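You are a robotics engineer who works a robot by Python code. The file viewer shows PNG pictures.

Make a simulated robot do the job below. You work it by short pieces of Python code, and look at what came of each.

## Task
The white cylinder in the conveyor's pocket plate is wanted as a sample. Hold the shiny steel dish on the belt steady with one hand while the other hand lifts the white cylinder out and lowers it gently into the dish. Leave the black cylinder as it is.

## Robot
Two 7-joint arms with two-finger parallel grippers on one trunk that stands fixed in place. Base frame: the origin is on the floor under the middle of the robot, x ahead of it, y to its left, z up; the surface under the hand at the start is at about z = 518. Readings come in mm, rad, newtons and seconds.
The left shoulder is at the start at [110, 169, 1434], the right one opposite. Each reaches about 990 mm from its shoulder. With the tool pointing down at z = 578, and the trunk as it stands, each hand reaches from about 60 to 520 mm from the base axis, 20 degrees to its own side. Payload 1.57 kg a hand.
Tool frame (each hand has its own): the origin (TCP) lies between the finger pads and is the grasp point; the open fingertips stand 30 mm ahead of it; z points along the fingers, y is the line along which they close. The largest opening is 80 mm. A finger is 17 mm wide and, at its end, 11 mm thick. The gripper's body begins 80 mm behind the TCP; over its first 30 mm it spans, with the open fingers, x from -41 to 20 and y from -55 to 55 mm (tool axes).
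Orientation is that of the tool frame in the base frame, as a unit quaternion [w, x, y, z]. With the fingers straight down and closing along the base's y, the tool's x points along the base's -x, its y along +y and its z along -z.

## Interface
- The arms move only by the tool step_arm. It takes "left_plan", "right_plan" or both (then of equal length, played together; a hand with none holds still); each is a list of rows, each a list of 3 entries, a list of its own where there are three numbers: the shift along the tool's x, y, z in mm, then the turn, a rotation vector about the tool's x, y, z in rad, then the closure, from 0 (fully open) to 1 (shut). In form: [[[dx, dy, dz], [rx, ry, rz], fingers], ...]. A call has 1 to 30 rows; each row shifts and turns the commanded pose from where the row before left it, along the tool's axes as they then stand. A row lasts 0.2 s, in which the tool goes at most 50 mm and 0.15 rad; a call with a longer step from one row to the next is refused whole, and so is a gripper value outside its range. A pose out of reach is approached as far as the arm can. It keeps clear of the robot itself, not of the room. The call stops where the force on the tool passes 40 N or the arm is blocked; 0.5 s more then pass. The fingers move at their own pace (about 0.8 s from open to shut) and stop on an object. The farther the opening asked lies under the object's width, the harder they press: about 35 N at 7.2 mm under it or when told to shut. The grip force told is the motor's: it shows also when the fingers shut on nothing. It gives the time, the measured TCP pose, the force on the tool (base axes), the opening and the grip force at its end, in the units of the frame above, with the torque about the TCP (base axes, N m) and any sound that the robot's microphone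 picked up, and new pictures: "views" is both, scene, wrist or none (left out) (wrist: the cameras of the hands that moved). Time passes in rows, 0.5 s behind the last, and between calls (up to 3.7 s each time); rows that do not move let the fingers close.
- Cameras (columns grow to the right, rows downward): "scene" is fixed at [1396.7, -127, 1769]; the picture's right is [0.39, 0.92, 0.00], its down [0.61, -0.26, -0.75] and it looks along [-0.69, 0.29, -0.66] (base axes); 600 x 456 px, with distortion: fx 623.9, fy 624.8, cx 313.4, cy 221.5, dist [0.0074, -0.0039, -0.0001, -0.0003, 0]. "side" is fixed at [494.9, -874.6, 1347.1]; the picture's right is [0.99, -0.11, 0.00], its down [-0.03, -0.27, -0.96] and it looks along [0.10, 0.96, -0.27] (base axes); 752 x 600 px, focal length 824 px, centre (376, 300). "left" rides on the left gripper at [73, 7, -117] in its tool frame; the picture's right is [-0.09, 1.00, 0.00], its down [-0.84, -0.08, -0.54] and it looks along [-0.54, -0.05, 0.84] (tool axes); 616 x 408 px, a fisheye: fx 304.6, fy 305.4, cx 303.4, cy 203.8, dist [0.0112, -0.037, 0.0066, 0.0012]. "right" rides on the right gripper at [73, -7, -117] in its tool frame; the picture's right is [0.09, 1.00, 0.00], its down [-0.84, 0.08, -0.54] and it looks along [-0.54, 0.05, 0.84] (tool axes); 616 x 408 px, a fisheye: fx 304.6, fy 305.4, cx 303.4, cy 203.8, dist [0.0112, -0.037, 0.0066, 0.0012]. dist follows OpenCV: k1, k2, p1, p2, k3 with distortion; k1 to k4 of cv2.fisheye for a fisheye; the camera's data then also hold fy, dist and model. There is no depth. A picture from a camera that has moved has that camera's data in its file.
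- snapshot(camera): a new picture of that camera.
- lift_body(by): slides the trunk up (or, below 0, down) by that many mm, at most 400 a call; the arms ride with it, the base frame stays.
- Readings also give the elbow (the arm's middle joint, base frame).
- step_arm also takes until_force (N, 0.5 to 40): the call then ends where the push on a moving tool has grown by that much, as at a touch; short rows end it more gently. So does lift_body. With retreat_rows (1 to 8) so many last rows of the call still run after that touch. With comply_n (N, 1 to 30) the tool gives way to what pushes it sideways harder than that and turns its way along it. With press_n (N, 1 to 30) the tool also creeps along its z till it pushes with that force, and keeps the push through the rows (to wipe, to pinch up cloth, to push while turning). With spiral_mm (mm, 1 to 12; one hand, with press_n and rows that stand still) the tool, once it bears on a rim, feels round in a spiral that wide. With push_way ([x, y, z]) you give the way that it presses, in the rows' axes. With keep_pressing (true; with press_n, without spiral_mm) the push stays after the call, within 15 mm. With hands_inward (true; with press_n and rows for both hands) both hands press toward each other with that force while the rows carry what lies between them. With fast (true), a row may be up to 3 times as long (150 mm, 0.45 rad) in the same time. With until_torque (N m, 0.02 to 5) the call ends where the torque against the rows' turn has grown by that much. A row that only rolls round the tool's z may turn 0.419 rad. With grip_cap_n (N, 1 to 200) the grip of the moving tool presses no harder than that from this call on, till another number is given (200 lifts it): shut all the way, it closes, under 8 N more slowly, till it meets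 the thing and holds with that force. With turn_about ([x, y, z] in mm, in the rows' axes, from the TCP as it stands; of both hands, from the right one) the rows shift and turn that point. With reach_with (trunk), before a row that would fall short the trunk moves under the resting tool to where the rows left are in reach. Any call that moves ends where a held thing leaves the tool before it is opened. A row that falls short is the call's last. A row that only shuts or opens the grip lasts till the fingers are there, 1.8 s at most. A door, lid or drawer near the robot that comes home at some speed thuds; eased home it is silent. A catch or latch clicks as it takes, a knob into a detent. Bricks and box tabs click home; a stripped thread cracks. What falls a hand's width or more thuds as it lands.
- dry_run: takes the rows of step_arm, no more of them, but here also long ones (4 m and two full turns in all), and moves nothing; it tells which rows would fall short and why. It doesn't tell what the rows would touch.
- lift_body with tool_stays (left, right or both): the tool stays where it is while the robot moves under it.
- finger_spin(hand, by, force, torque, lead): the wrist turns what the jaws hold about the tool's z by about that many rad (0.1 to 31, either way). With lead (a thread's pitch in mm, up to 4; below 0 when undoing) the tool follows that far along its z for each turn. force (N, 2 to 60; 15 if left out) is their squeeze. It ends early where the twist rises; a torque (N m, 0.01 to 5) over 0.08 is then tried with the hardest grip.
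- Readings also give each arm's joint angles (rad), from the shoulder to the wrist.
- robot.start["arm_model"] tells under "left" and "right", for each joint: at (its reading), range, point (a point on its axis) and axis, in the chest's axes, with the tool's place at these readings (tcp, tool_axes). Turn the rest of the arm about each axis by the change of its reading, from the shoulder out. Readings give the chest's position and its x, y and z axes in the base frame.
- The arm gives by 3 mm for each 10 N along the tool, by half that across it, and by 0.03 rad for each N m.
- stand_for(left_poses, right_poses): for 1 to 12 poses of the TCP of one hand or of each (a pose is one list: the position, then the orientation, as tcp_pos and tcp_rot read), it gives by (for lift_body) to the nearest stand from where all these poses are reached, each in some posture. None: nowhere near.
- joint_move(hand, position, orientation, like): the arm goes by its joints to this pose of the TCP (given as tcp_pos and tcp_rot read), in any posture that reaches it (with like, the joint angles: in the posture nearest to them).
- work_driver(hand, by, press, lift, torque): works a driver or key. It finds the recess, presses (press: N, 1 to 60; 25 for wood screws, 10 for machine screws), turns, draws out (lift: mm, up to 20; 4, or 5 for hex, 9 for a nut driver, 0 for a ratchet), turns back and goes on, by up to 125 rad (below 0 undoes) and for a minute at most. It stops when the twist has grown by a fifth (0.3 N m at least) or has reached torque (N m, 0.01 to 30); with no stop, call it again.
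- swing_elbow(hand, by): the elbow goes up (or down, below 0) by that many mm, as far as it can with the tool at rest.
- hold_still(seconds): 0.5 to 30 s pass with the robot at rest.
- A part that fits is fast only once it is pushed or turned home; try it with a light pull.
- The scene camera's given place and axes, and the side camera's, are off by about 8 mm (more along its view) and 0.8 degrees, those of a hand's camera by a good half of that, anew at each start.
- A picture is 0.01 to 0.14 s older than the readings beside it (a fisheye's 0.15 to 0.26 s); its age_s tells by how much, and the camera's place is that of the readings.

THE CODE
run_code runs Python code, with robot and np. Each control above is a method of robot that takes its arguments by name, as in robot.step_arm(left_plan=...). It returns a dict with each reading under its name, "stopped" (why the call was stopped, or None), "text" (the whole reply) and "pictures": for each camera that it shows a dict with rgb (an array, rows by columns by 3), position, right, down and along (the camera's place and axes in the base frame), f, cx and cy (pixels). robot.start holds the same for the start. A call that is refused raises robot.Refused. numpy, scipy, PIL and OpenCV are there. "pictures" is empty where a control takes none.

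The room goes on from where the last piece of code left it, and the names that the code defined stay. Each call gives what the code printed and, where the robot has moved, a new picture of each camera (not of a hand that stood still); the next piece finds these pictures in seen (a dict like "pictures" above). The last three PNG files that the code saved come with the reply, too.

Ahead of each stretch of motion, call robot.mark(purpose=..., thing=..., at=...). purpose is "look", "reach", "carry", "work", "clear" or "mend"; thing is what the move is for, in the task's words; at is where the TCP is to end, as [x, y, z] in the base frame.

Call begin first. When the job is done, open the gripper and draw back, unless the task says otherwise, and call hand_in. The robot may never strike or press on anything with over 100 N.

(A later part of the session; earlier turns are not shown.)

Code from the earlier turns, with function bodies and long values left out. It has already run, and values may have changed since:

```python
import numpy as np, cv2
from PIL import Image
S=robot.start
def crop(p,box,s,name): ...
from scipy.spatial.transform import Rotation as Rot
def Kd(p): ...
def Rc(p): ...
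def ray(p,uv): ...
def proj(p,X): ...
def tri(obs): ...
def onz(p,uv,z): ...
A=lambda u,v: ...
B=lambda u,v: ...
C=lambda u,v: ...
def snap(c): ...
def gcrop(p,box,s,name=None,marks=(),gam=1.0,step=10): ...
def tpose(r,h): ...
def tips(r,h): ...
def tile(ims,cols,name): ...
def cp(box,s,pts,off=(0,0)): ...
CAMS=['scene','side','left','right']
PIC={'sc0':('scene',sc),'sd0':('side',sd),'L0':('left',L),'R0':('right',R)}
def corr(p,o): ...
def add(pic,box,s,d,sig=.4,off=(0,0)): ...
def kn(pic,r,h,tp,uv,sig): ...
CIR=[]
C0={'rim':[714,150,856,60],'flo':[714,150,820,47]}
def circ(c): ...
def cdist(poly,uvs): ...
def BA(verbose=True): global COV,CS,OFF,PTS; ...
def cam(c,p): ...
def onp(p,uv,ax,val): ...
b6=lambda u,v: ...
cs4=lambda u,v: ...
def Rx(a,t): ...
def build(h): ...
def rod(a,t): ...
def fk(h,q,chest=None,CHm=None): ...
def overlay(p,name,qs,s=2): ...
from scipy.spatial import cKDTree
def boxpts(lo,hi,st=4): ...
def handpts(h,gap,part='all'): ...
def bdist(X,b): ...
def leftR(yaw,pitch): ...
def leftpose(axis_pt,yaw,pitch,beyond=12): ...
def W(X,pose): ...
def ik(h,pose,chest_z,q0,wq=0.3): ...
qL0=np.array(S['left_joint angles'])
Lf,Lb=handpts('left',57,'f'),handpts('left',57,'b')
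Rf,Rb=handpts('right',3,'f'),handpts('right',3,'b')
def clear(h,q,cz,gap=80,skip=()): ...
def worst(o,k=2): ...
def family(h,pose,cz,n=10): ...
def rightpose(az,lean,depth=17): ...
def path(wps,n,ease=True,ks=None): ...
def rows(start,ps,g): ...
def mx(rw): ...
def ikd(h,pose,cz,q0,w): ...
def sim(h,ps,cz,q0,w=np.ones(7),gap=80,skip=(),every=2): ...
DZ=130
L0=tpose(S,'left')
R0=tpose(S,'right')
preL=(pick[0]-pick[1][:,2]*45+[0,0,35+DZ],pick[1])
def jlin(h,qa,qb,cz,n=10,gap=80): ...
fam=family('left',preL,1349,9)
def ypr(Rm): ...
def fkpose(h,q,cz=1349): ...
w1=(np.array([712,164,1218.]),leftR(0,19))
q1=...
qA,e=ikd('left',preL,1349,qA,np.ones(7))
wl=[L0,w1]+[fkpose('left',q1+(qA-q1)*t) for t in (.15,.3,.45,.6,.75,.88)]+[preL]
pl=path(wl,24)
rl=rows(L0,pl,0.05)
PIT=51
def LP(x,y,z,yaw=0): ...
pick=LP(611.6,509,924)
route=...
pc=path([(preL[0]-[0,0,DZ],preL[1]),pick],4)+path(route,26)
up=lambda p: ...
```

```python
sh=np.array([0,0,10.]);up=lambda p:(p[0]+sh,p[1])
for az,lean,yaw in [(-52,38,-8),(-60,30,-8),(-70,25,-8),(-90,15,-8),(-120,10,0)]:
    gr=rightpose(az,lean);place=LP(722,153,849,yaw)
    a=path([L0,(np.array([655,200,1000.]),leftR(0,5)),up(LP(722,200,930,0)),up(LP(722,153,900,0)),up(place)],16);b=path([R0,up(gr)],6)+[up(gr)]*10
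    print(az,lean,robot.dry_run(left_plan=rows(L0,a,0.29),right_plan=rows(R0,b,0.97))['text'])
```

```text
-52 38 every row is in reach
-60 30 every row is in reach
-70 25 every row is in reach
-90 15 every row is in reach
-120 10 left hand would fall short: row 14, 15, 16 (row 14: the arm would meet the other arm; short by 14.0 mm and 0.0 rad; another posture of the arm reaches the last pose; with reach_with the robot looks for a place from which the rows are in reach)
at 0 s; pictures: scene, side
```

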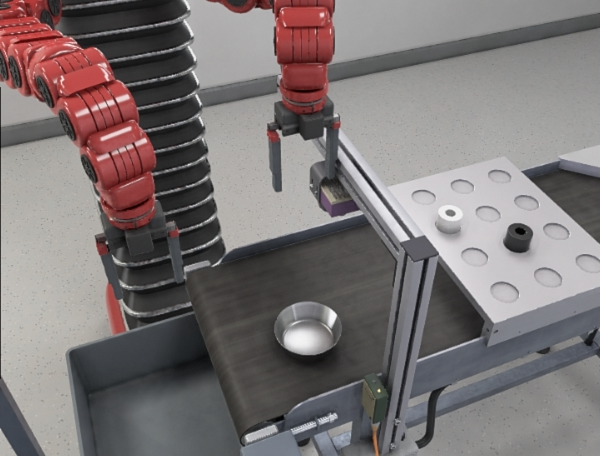

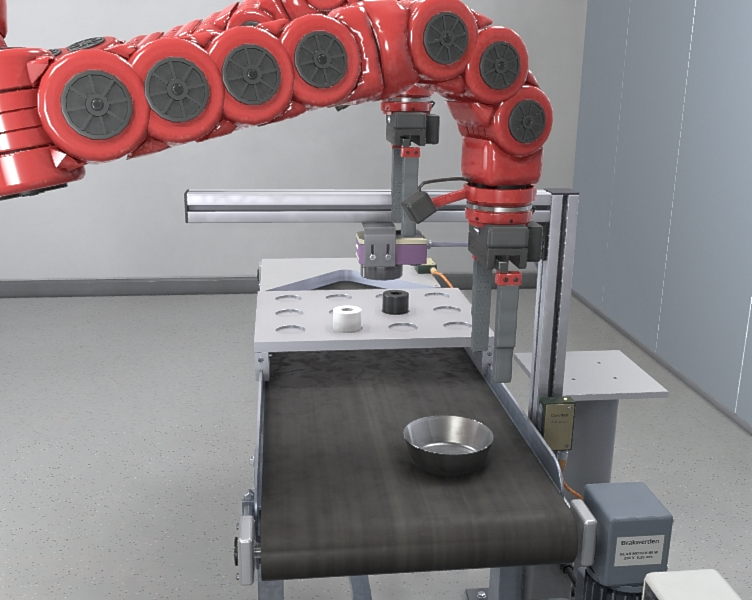

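```python
AZ,LEAN=-55,33
gr=rightpose(AZ,LEAN);preR=(gr[0]-gr[1][:,2]*65+[0,0,DZ],gr[1])
preL=(pick[0]-pick[1][:,2]*45+[0,0,35+DZ],pick[1])
wl=[L0,(np.array([678,158,1190.]),leftR(0,8)),(np.array([725,160,1222.]),leftR(0,21)),(np.array([765,215,1252.]),leftR(0,33)),(np.array([760,330,1252.]),leftR(0,38)),(np.array([730,420,1240.]),leftR(0,42))]
pl=path(wl,17);pr=path([R0,preR],17)
rl,rr=rows(L0,pl,0.1),rows(R0,pr,np.linspace(0.05,.65,17));print(mx(rl),mx(rr))
d=robot.dry_run(left_plan=rl,right_plan=rr)['text'];print(d)
qe=sim('left',pl,1349,qL0,gap=72,every=2)
qA,e=ikd('left',preL,1349,qA,np.ones(7));jlin('left',qe,qA,1349,5)
LOG=[]
def show(r):
    LOG.append(r);print(r['text'])
if d=='every row is in reach':
    robot.mark(purpose='reach',thing='white cylinder (left hand, over the beam) and steel dish (right hand)',at=[float(v) for v in wl[-1][0]])
    r1=robot.step_arm(left_plan=rl,right_plan=rr,views='both');show(r1)
```

```text
(np.float64(33.4), np.float64(0.094)) (np.float64(12.5), np.float64(0.061))
every row is in reach
0 [ 657.  167. 1177.] [ 0.82  0.65 -0.51  0.08  0.35 -0.68  0.34] 1 [ 473.  231. 1395.] [('gcam', 5), ('beam', 6)]
2 [ 675.  158. 1188.] [ 0.85  0.65 -0.54  0.09  0.32 -0.66  0.37] 0 [ 467.  228. 1395.] [('gcam', 16), ('beam', 17)]
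4 [ 713.  159. 1214.] [ 0.87  0.65 -0.55  0.11  0.26 -0.62  0.36] 0 [ 463.  228. 1397.] [('beam', 18), ('gcam', 48)]
6 [ 749.  177. 1240.] [ 0.9   0.65 -0.55  0.11  0.21 -0.57  0.33] 0 [ 460.  240. 1398.] [('beam', 24), ('gcam', 94)]
8 [ 765.  227. 1252.] [ 1.02  0.63 -0.57  0.12  0.18 -0.54  0.25] 0 [ 450.  273. 1388.] [('beam', 37), ('post', 92)]
10 [ 763.  290. 1252.] [ 1.13  0.6  -0.57  0.14  0.17 -0.53  0.12] 0 [ 436.  314. 1374.] [('beam', 38), ('post', 94)]
12 [ 756.  353. 1251.] [ 1.2   0.57 -0.55  0.15  0.17 -0.52 -0.01] 0 [ 423.  352. 1360.] [('beam', 55), ('post', 107)]
14 [ 738.  404. 1243.] [ 1.31  0.54 -0.56  0.18  0.15 -0.53 -0.12] 0 [ 402.  381. 1339.] [('beam', 94), ('gcam', 117)]
16 [ 730.  420. 1240.] [ 1.34  0.52 -0.56  0.18  0.14 -0.53 -0.16] 0 [ 394.  389. 1331.] [('beam', 103), ('gcam', 122)]
0.0 [ 730.  420. 1240.] (0, 42, 0) [ 394.  389. 1331.] [('beam', 103), ('gcam', 120)]
0.2 [ 725.  500. 1255.] (5, 55, -14) [ 380.  445. 1290.] [('beam', 100), ('gcam', 197)]
0.4 [ 688.  570. 1237.] (8, 63, -20) [ 346.  478. 1236.] [('beam', 102), ('gcam', 248)]
0.6 [ 636.  599. 1206.] (10, 65, -18) [ 299.  487. 1191.] [('beam', 112), ('black', 237)]
0.8 [ 592.  577. 1173.] (8, 61, -10) [ 249.  477. 1171.] [('beam', 123), ('black', 221)]
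1.0 [ 562.  509. 1129.] (0, 51, 0) [ 211.  457. 1182.] [('beam', 137), ('gcam', 167)]
t: 4.7
left_tcp_pos: [728.9, 420.2, 1241.5]
left_tcp_rot: [0.357, 0.0, 0.934, -0.001]
left_wrist_force: [-0.5, -0.3, -0.8]
left_wrist_torque: [-0.01, -0.02, 0.02]
left_finger_gap: 72.0
left_finger_force: 0.0
left_joint angles: [1.206, 0.473, -0.508, 0.248, 0.035, -0.588, -0.223]
left_elbow: [406.0, 377.5, 1313.0]
right_tcp_pos: [727.9, 58.0, 1051.6]
right_tcp_rot: [0.22, -0.241, 0.916, 0.234]
right_wrist_force: [0.3, -0.3, 0.3]
right_wrist_torque: [0.01, 0.01, 0.0]
right_finger_gap: 28.0
right_finger_force: 0.1
right_joint angles: [0.63, 0.429, -0.531, 0.105, 0.173, -0.447, -0.164]
right_elbow: [476.6, -152.8, 1234.9]
left joints allow a turn about the tool's z of: [2.793, -3.142]
right joints allow a turn about the tool's z of: [3.142, -2.793]
trunk travel left (down, up): [-748.0, 142.0]
chest position: [4.1, 1.2, 1350.3]
chest axes: [[1.0, 0.0, -0.0031], [0.0, 1.0, -0.0008], [0.0031, 0.0008, 1.0]]
at 5 s; pictures: scene, right, left, side
```

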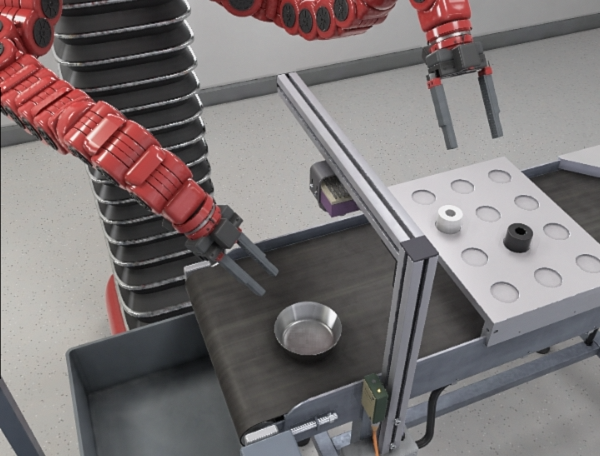

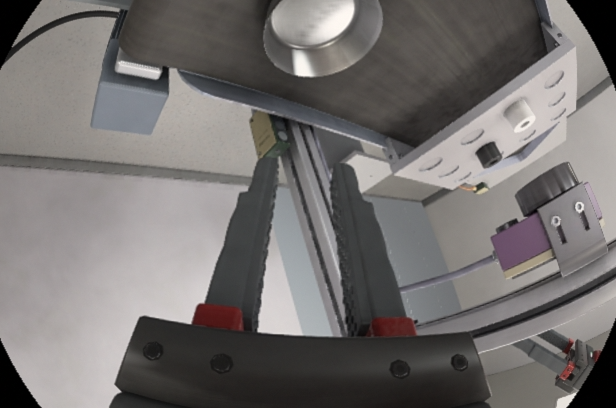

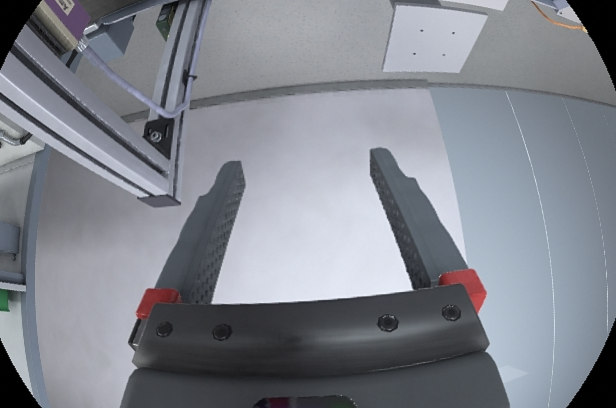

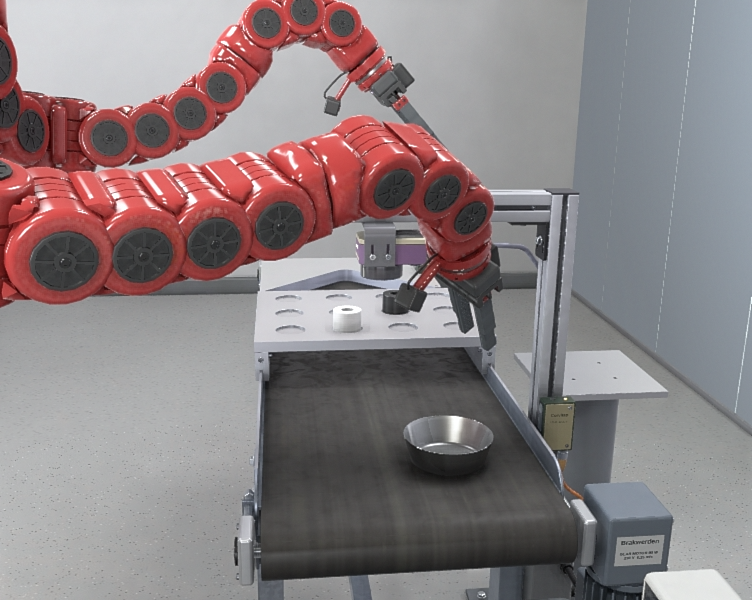

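```python
qn=np.array(r1['left_joint angles']);jlin('left',qn,qA,1350,5)
def quat(Rm):
    q=Rot.from_matrix(Rm).as_quat();return [float(q[3]),float(q[0]),float(q[1]),float(q[2])]
robot.mark(purpose='reach',thing='white cylinder',at=[float(v) for v in preL[0]])
r2=robot.joint_move(hand='left',position=[float(v) for v in preL[0]],orientation=quat(preL[1]),like=[float(v) for v in qA]);show(r2)
cz=r2['chest position'][2]
for h in ('left','right'):
    print(h,[worst(clear(h,np.array(r2[h+'_joint angles']),cz-dz,r2[h+'_finger_gap']),3) for dz in (0,65,130)])
```

```text
0.0 [ 725.  420. 1244.] (0, 42, 0) [ 407.  377. 1313.] [('beam', 68), ('gcam', 120)]
0.2 [ 716.  492. 1230.] (4, 51, -11) [ 390.  429. 1266.] [('beam', 71), ('gcam', 173)]
0.4 [ 682.  550. 1204.] (8, 57, -15) [ 353.  461. 1217.] [('beam', 87), ('gcam', 216)]
0.6 [ 635.  576. 1179.] (9, 60, -13) [ 303.  473. 1181.] [('beam', 107), ('black', 213)]
0.8 [ 593.  561. 1158.] (7, 58, -7) [ 252.  471. 1169.] [('beam', 124), ('black', 208)]
1.0 [ 562.  509. 1130.] (0, 51, 0) [ 211.  457. 1183.] [('beam', 137), ('gcam', 167)]
t: 8.9
left_tcp_pos: [561.3, 509.4, 1128.0]
left_tcp_rot: [0.43, 0.0, 0.903, -0.003]
left_wrist_force: [-0.4, 0.4, -0.1]
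left_wrist_torque: [-0.02, 0.0, -0.01]
left_finger_gap: 72.0
left_finger_force: 0.1
left_joint angles: [0.702, 0.234, 0.483, 0.456, 1.487, -0.515, -0.262]
left_elbow: [211.5, 459.4, 1176.3]
right_tcp_pos: [727.4, 58.1, 1051.6]
right_tcp_rot: [0.218, -0.241, 0.916, 0.233]
right_wrist_force: [-0.2, -0.3, 0.0]
right_wrist_torque: [0.07, 0.01, 0.01]
right_finger_gap: 28.0
right_finger_force: 0.1
right_joint angles: [0.63, 0.429, -0.529, 0.103, 0.175, -0.445, -0.164]
right_elbow: [474.4, -156.1, 1234.4]
trunk travel left (down, up): [-748.0, 142.0]
chest position: [3.6, 1.9, 1349.8]
chest axes: [[1.0, -0.0002, -0.0026], [0.0002, 1.0, -0.0009], [0.0026, 0.0009, 1.0]]
left [[('beam', 140), ('gcam', 170), ('lens', 188)], [('plate', 139), ('beam', 145), ('black', 153)], [('plate', 74), ('black', 115), ('rail1', 141)]]
right [[('gcam', 113), ('lens', 137), ('cable', 143)], [('belt', 132), ('gcam', 136), ('rail2', 144)], [('belt', 67), ('rail2', 105), ('gcam', 153)]]
at 9 s; pictures: scene, left, side
```

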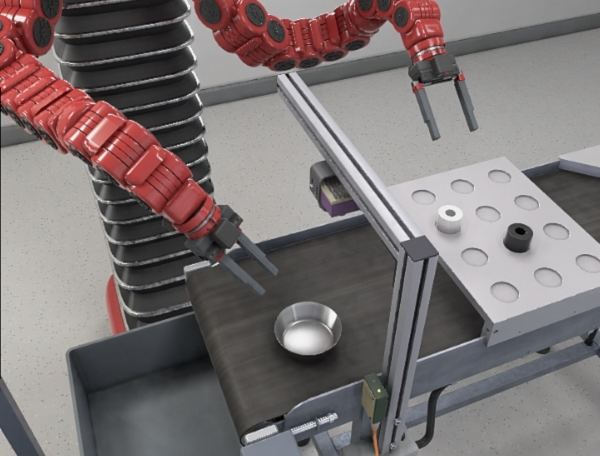

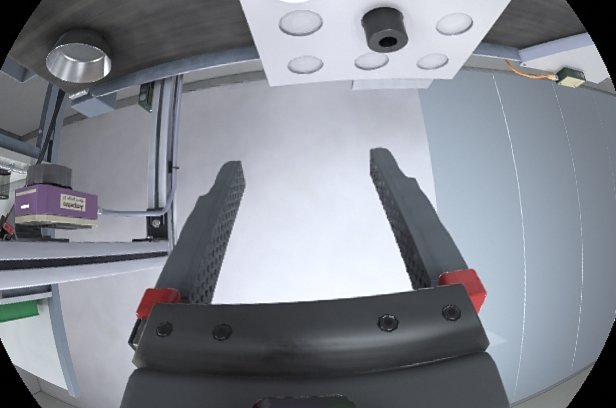

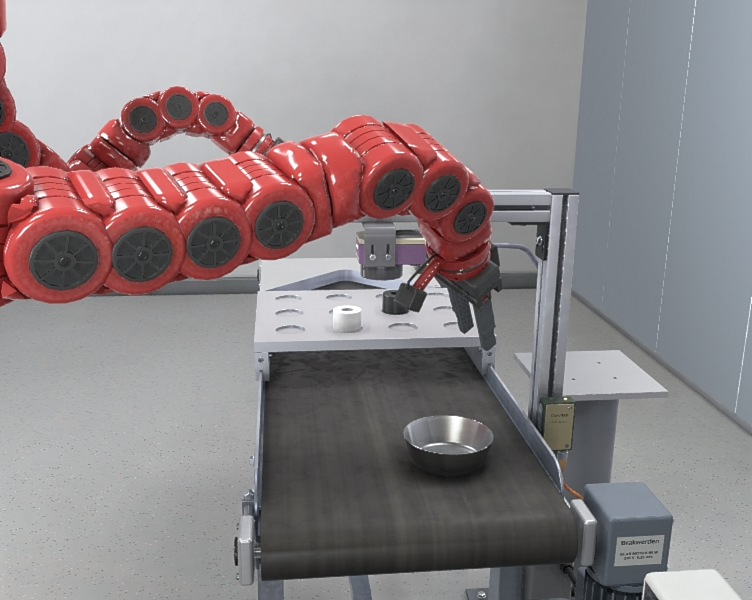

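```python
def avg(c,n=4):
    ps=[snap(c) for i in range(n)];return dict(ps[-1],rgb=np.mean([p['rgb'].astype(float) for p in ps],0).astype(np.uint8))
V1={c:avg(c) for c in CAMS}
Ln=tpose(r2,'left');sh=np.array([0,0,DZ]);up=lambda p:(p[0]+sh,p[1])
a=[up(p) for p in path([(Ln[0]-sh,Ln[1]),pick],4)+path(route,24)]
d=robot.dry_run(left_plan=rows(Ln,a,.3))['text'];print(d)
if d=='every row is in reach':
    robot.mark(purpose='reach',thing='steel dish (right hand) and white cylinder (left hand)',at=[float(v) for v in preR[0]-sh])
    r3=robot.lift_body(by=-DZ);show(r3)
    V2={c:avg(c) for c in CAMS}
    Image.fromarray(V2['right']['rgb']).resize((1232,816),Image.BICUBIC).save('a.png')
    Image.fromarray(V2['left']['rgb']).resize((1232,816),Image.BICUBIC).save('b.png')
```

```text
every row is in reach
t: 11.2
left_tcp_pos: [560.9, 509.3, 1000.2]
left_tcp_rot: [0.431, -0.001, 0.902, -0.002]
left_wrist_force: [-0.3, 0.3, 0.0]
left_wrist_torque: [-0.02, 0.0, 0.0]
left_finger_gap: 72.0
left_finger_force: 0.0
left_joint angles: [0.672, 0.236, 0.517, 0.449, 1.531, -0.508, -0.265]
left_elbow: [210.3, 457.6, 1045.0]
right_tcp_pos: [728.4, 57.4, 921.6]
right_tcp_rot: [0.219, -0.24, 0.916, 0.233]
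right_wrist_force: [0.5, -0.5, -0.4]
right_wrist_torque: [0.01, 0.0, 0.0]
right_finger_gap: 28.0
right_finger_force: 0.1
right_joint angles: [0.634, 0.433, -0.532, 0.101, 0.182, -0.445, -0.161]
right_elbow: [474.0, -155.8, 1102.8]
trunk travel left (down, up): [-618.0, 272.0]
chest position: [2.5, 1.2, 1218.7]
chest axes: [[1.0, 0.0, -0.0026], [0.0, 1.0, -0.001], [0.0026, 0.001, 1.0]]
at 11 s; pictures: scene, right, left, side, a.png, b.png
```

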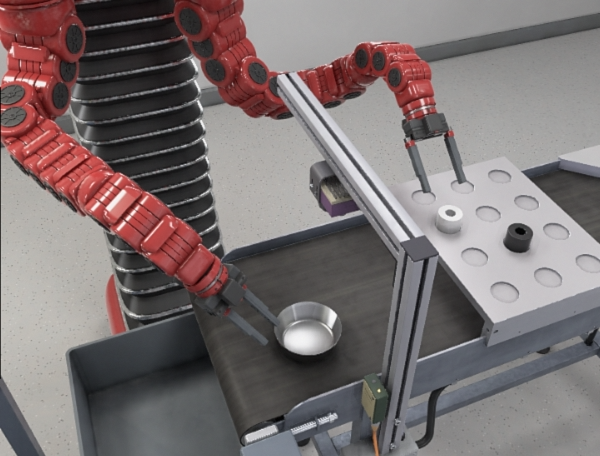

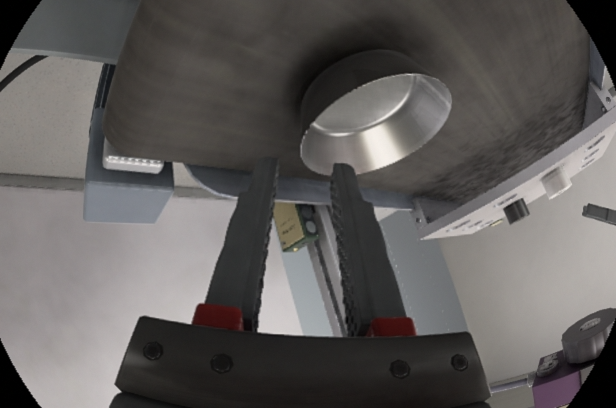

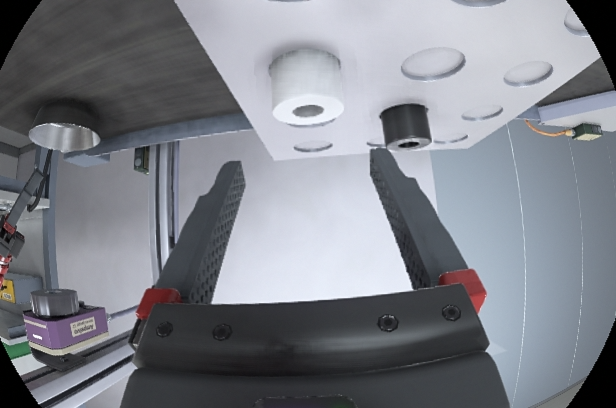

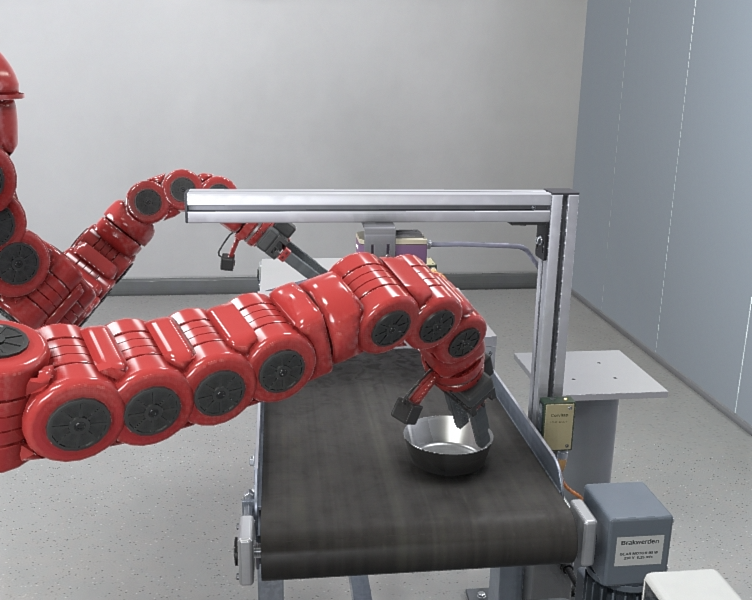

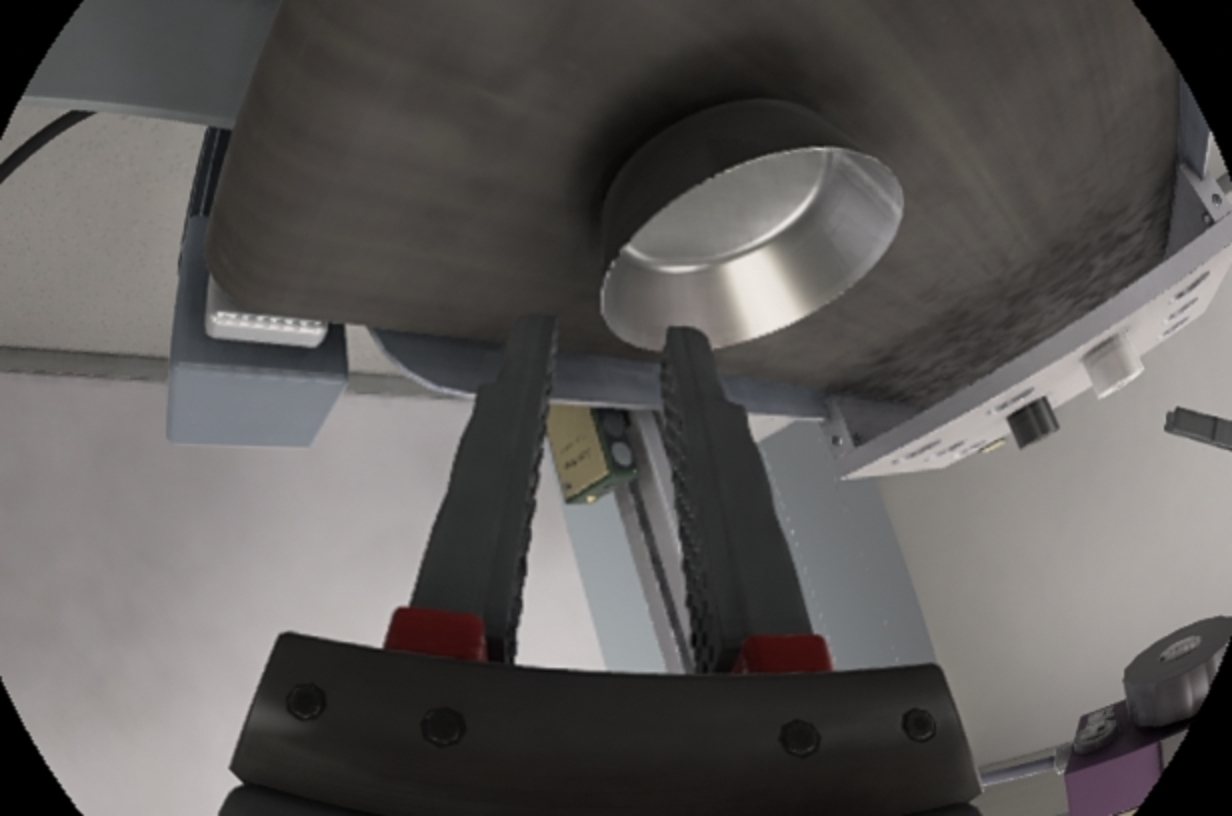

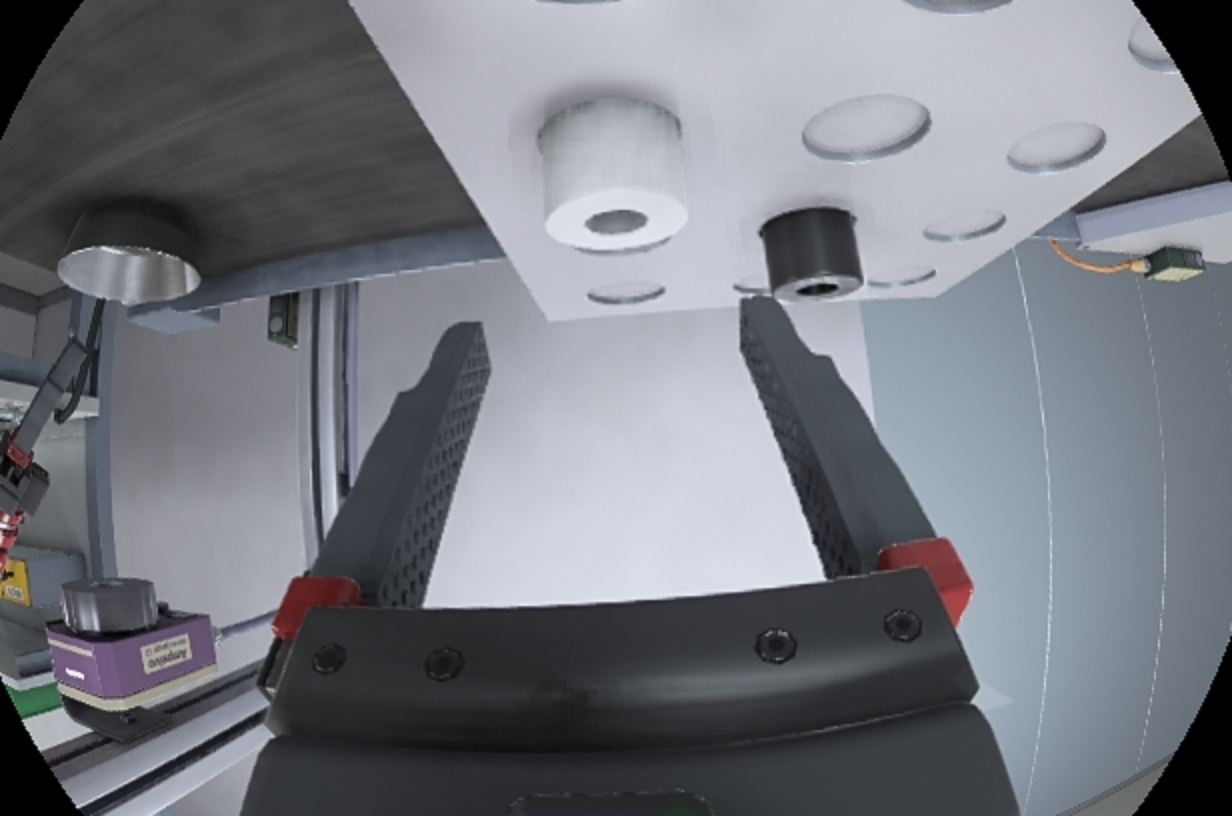

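```python
def marks(p,cs): return np.vstack([proj(p,circ(c)[::6]) for c in cs])
pR,pL=cam('right',V2['right']),cam('left',V2['left'])
gcrop(V2['right'],(285,35,465,190),8,'a.png',marks(pR,[CS['rim'],CS['flo']]),gam=.55)
w=PTS['white']
gcrop(V2['left'],(255,35,485,165),6,'b.png',marks(pL,[[*w,25],[*w,10],[w[0],w[1],899.6,26],[*PTS['p22'],26],[*PTS['black'],25],[*PTS['p41'],26]]),gam=1.3)
gcrop(V1['right'],(250,0,400,90),8,'c.png',marks(cam('right',V1['right']),[CS['rim'],CS['flo']]),gam=.6)
```

```text
at 11 s; pictures: a.png, b.png, c.png
```

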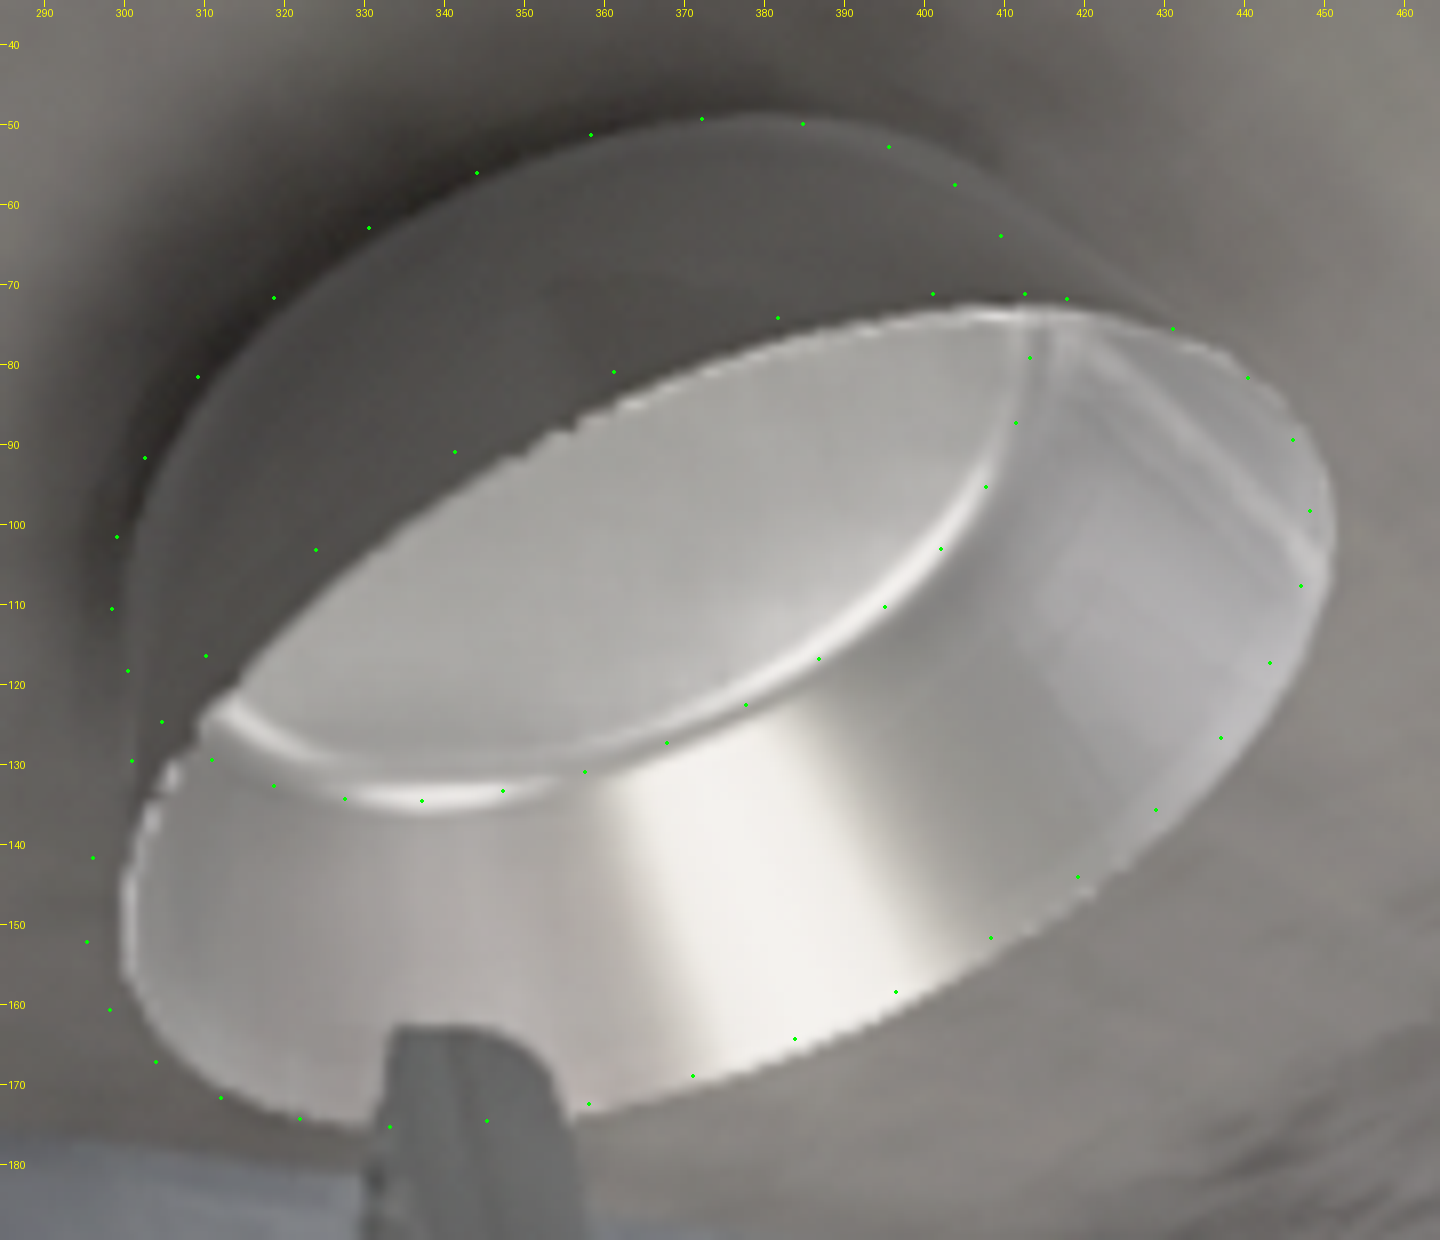

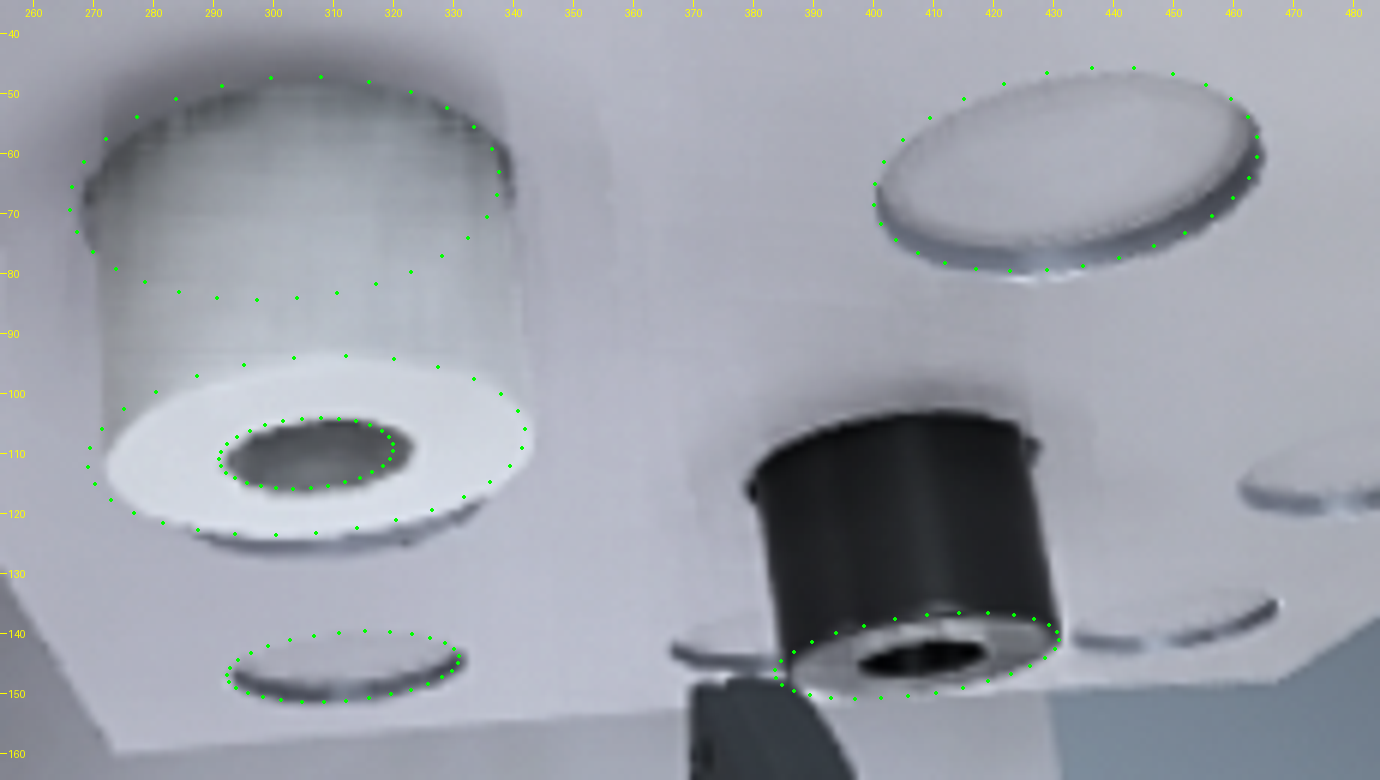

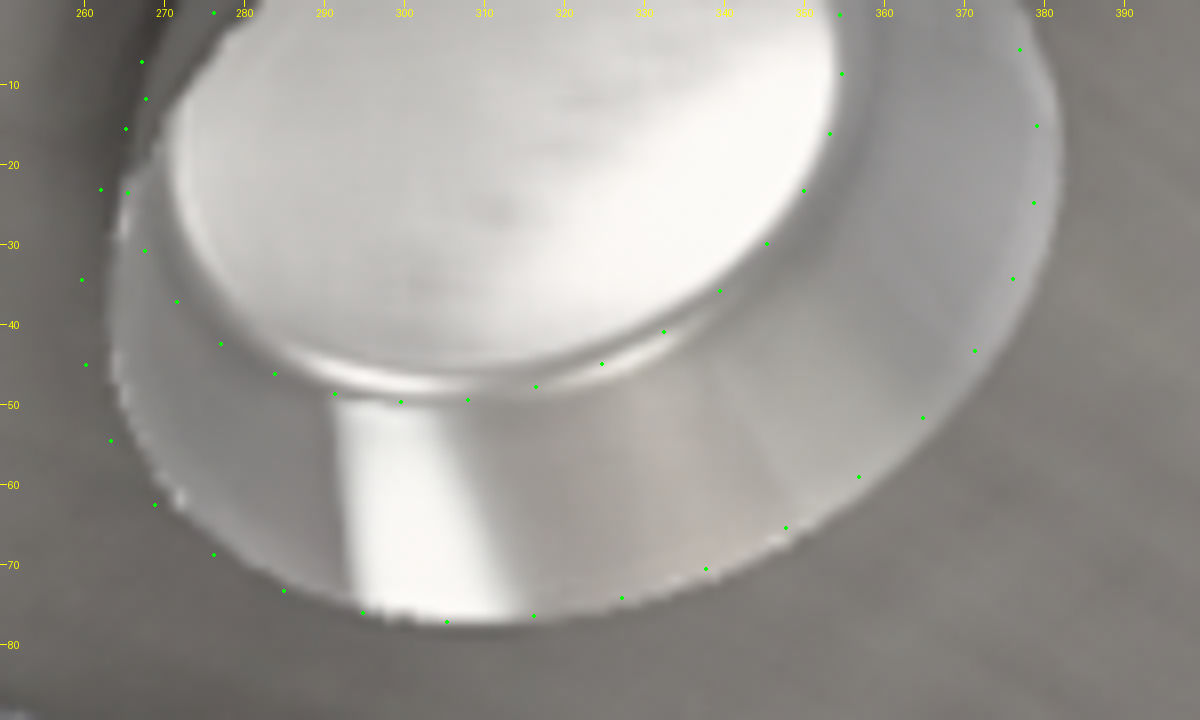

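```python
PIC.update(R1=('right',V1['right']),R2=('right',V2['right']),L1=('left',V1['left']),L2=('left',V2['left']))
rimR2=cp((285,35),8,[(122,920),(135,830),(170,762),(240,680),(340,575),(450,490),(560,428),(700,366),(850,322),(1000,304),(1130,322),(1230,355),(1305,425),(1337,520),(1322,610),(1265,710),(1160,835),(1040,928),(900,1010),(750,1072),(600,1113),(330,1127),(230,1095),(150,1025)])
CIR.append(('R2','rim',rimR2,1.))
CIR.append(('R1','rim',cp((250,0),8,[(122,180),(107,290),(113,380),(150,468),(230,548),(340,603),(480,626),(620,607),(780,548),(900,466),(1000,352),(1052,245),(1064,160),(1050,70)]),1.))
add('L2',(255,35),6,dict(white=(318,455),p22=(1070,174),black=(923,659),p41=(347,672),c41=(113,754),c43=(1278,680)))
CIR.append(('L2','wtop',cp((255,35),6,[(106,467),(150,407),(250,368),(350,356),(470,378),(533,438),(490,492),(380,530),(270,538),(160,521)]),1.))
C0['wtop']=[611.5,509,934.5,25]
CIR.append(('sc0','wtop',cp((400,150),6,[(227,372),(250,340),(297,329),(350,346),(377,383),(355,418),(305,427),(250,408)]),1.))
CIR.append(('L0','wtop',cp((470,0),6,[(337,390),(355,318),(400,293),(450,325),(472,400),(455,465),(410,492),(360,462)]),1.))
for tp,uv in zip([(8.5,-14,30),(8.5,14,30)],[(278.5,158.2),(333.3,162.4)]): kn('R2',r3,'right',tp,uv,1.)
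for tp,uv in zip([(8.5,-36,30),(8.5,36,30)],[(240.3,160.2),(369.6,148.4)]): kn('L2',r3,'left',tp,uv,.8)
tile([gcrop(V2['right'],(245,145,365,205),10,None,proj(pR,tips(r3,'right')),gam=.7),gcrop(V2['left'],(215,140,395,195),7,None,proj(pL,tips(r3,'left')))],1,'a.png')
gcrop(V2['left'],(10,85,120,165),10,'b.png',marks(pL,[CS['rim']]),gam=.6)
BA()
```

```text
sc0 s2 [0.2 1.3]
kn L0 [ 646.  209. 1146.] [-2.5  0.2]
kn R0 [ 698. -144. 1059.] [4.  0.6]
kn R0 [ 715. -145. 1059.] [3.6 1.6]
kn R0 [ 698.  -64. 1059.] [1.4 0.4]
kn sd0 [ 706.  -65. 1059.] [ 1.4 -0.1]
kn R2 [738.  60. 889.] [-1.6 -1.7]
kn R2 [723.  81. 898.] [-4.1 -1.5]
kn L2 [579. 473. 975.] [ 3.4 -0.3]
kn L2 [579. 545. 975.] [1.6 0.4]
sd0 rim rms 0.48 0.03
sc0 rim rms 0.27 0.02
L0 rim rms 0.23 -0.09
R0 rim rms 0.69 0.1
L0 flo rms 0.43 -0.19
R0 flo rms 0.38 0.02
sc0 flo rms 0.53 0.21
sd0 flo rms 0.72 -0.04
R2 rim rms 0.43 -0.01
R1 rim rms 0.53 0.03
L2 wtop rms 0.37 -0.05
sc0 wtop rms 0.27 0.17
L0 wtop rms 0.23 0.17
scene [ -1.2  -0.    4.3  -3.9   4.7 -11.3]
side [ 4.  -5.4  2.9 -3.3 10.8 -9.9]
left [-1.8  3.9 -7.7  3.1  0.6  3.2]
right [ 1.1 -1.  -0.9 -5.3  0.2 -0.8]
black [709.9 610.5 934.6] [1.  0.7 0.5]
c13 [447.6 768.6 899.6] [1.4 1.8 0.7]
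c41 [865.1 449.2 899.4] [1.1 0.8 0.6]
c43 [864.7 767.5 899.4] [1.5 1.3 0.7]
h1 [1118.8  733.5  699.5] [2.8 4.6 2.7]
h2 [1116.   823.5  702.4] [6.3 9.2 6.7]
h3 [1212.   732.7  699.4] [3.2 4.7 2.7]
h4 [1211.7  827.   699.6] [3.5 5.7 3. ]
led [903.9 202.2 884.7] [0.8 0.9 0.9]
p11 [510.4 511.  899.7] [1.1 1.3 0.6]
p12 [510.  610.9 899.6] [1.1 1.2 0.6]
p13 [509.4 710.9 899.6] [1.3 1.6 0.7]
p22 [610.  610.2 899.3] [1.  0.8 0.5]
p23 [609.9 710.6 899.6] [1.2 1.3 0.7]
p31 [710.3 510.7 899.5] [0.9 0.9 0.6]
p33 [709.3 710.8 899.5] [1.2 1.3 0.7]
p41 [809.7 511.  899.6] [0.9 0.6 0.5]
p42 [809.4 610.4 899.5] [1.1 1.1 0.6]
p43 [809.3 711.3 899.4] [1.2 1.3 0.7]
s1 [ 619.2  197.7 1101.5] [0.5 0.6 0.8]
s2 [ 640.4  197.4 1102.1] [0.5 0.6 1. ]
t1 [1035.7  905.   700.4] [3.  5.5 3.3]
white [610.6 510.9 934.6] [0.8 0.5 0.4]
rim [720.7 151.4 860.9  62.3] [0.5 0.6 0.5 0.2]
flo [720.7 151.5 824.1  50.1] [0.5 0.6 1.4 0.9]
wtop [610.8 511.  934.9  25. ] [1.  0.6 0.5 0.3]
at 11 s; pictures: a.png, b.png
```

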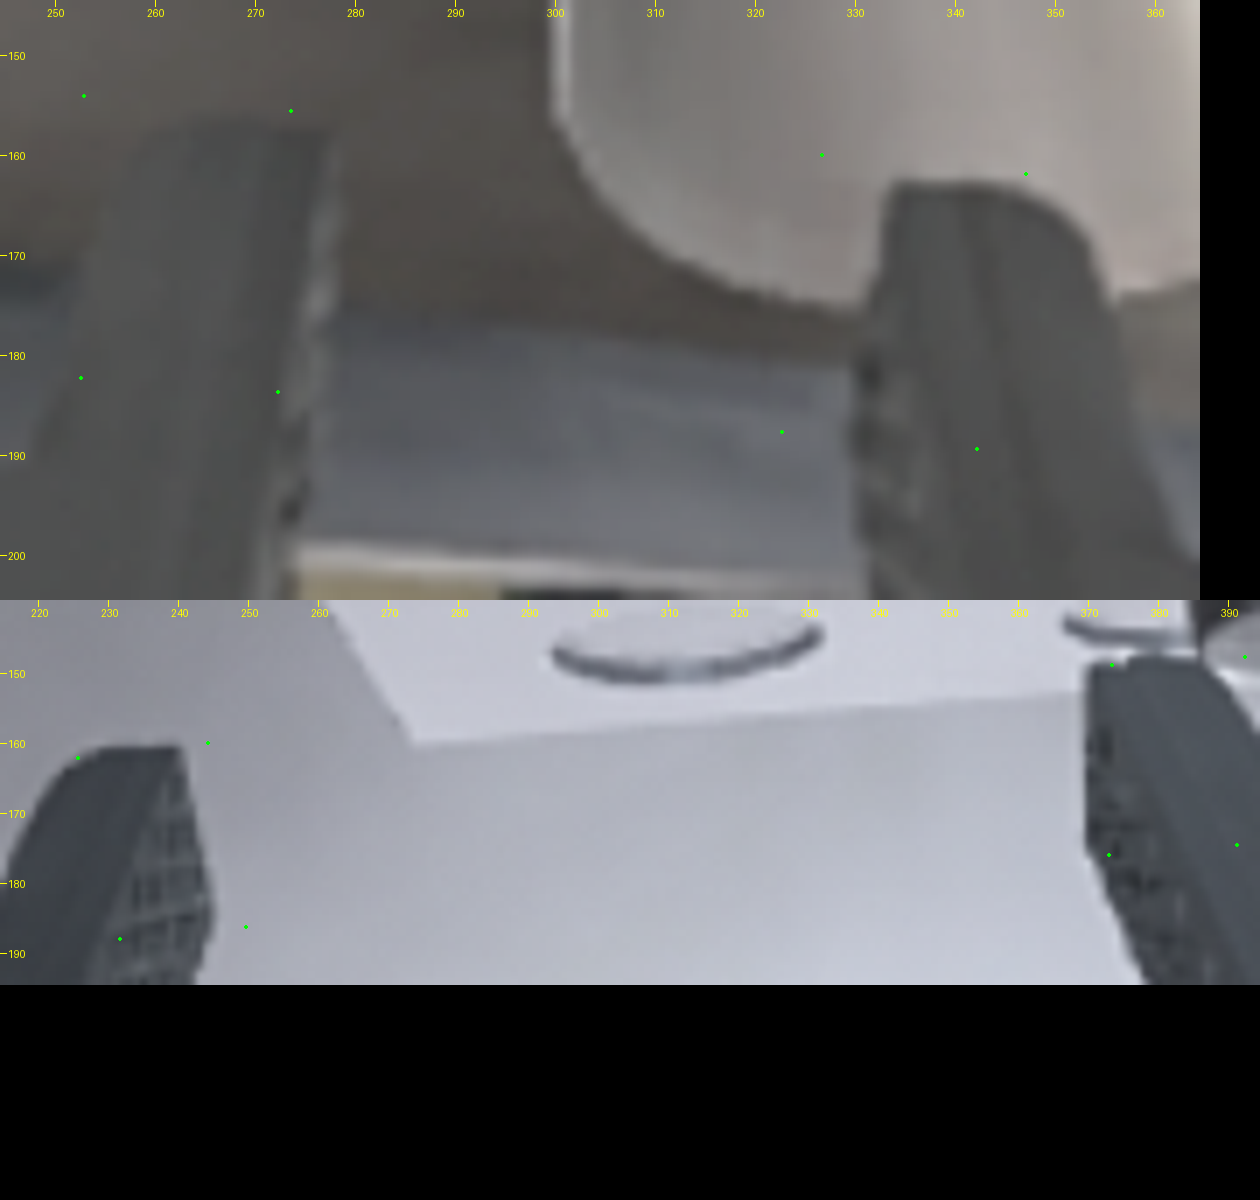

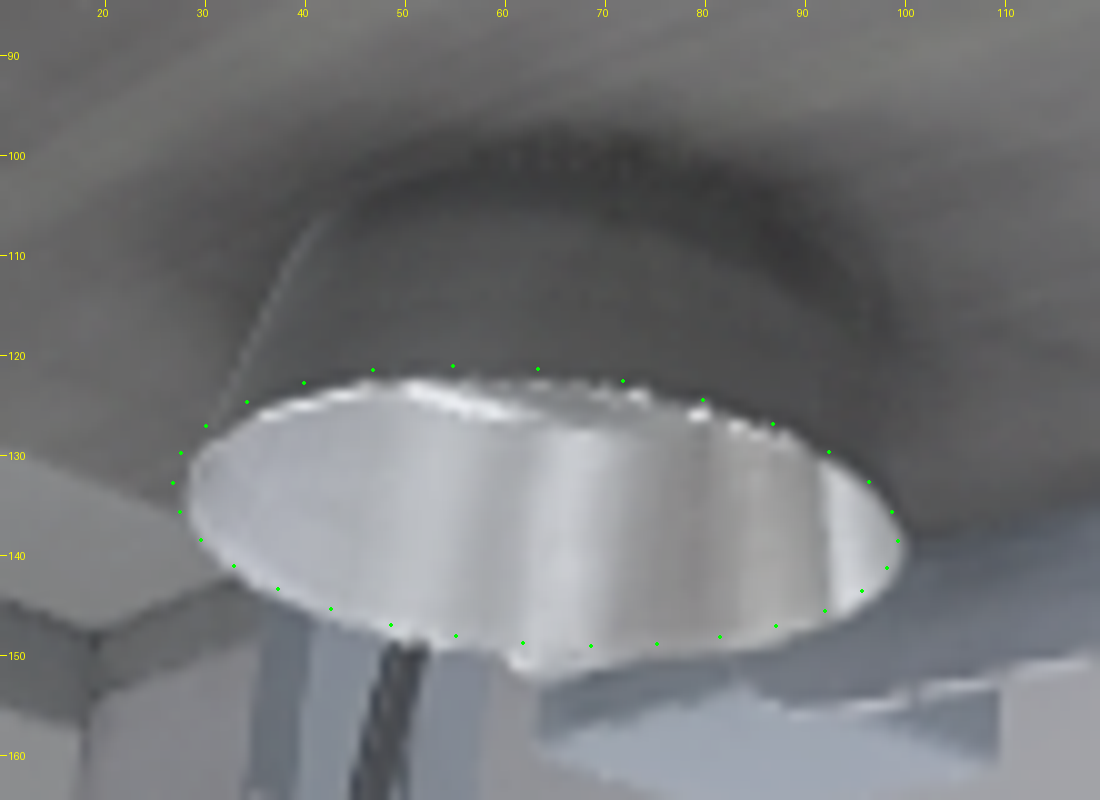

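```python
for k,r,h in [('R0',S,'right'),('R1',r2,'right'),('R2',r3,'right'),('L0',S,'left'),('L1',r2,'left'),('L2',r3,'left')]:
    p,Rm=tpose(r,h);c=PIC[k][1];print(k,Rm.T@(c['position']-p),(Rc(c)@Rm).round(4).ravel()*100)
for i in range(3):
    rr_=robot.snapshot(camera='right');print(rr_['text']);print(rr_['pictures']['right']['position'],rr_['pictures']['right']['along']*100)
print(seen['right']['position'],V2['right']['position'])
```

```text
R0 [  74.58  -10.05 -116.2 ] [  9.32  99.57   0.01 -83.72   7.83 -54.13 -53.9    5.04  84.08]
R1 [  74.51   -8.22 -117.33] [  9.27  99.56   0.02 -83.56   7.78 -54.38 -54.15   5.02  83.92]
R2 [  74.86   -7.29 -117.44] [  9.3   99.57  -0.05 -83.57   7.79 -54.37 -54.13   5.1   83.93]
L0 [  73.63    8.   -117.35] [ -9.24  99.57  -0.05 -83.67  -7.79 -54.2  -53.97  -4.97  84.03]
L1 [  73.38    4.65 -117.55] [ -9.33  99.55  -0.54 -83.62  -8.13 -54.25 -54.04  -4.61  84.01]
L2 [  73.95    5.74 -117.4 ] [ -9.26  99.57   0.06 -83.79  -7.76 -54.04 -53.8   -5.06  84.15]
taken
[639.3 -36.1 974.2] [ 64.24  66.95 -37.3 ]
taken
[639.3 -36.1 974.2] [ 64.24  66.95 -37.3 ]
taken
[639.3 -36.1 974.2] [ 64.24  66.95 -37.3 ]
[639.3 -36.1 974.2] [639.3 -36.1 974.2]
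at 11 s; pictures: none, as the robot has not moved
```

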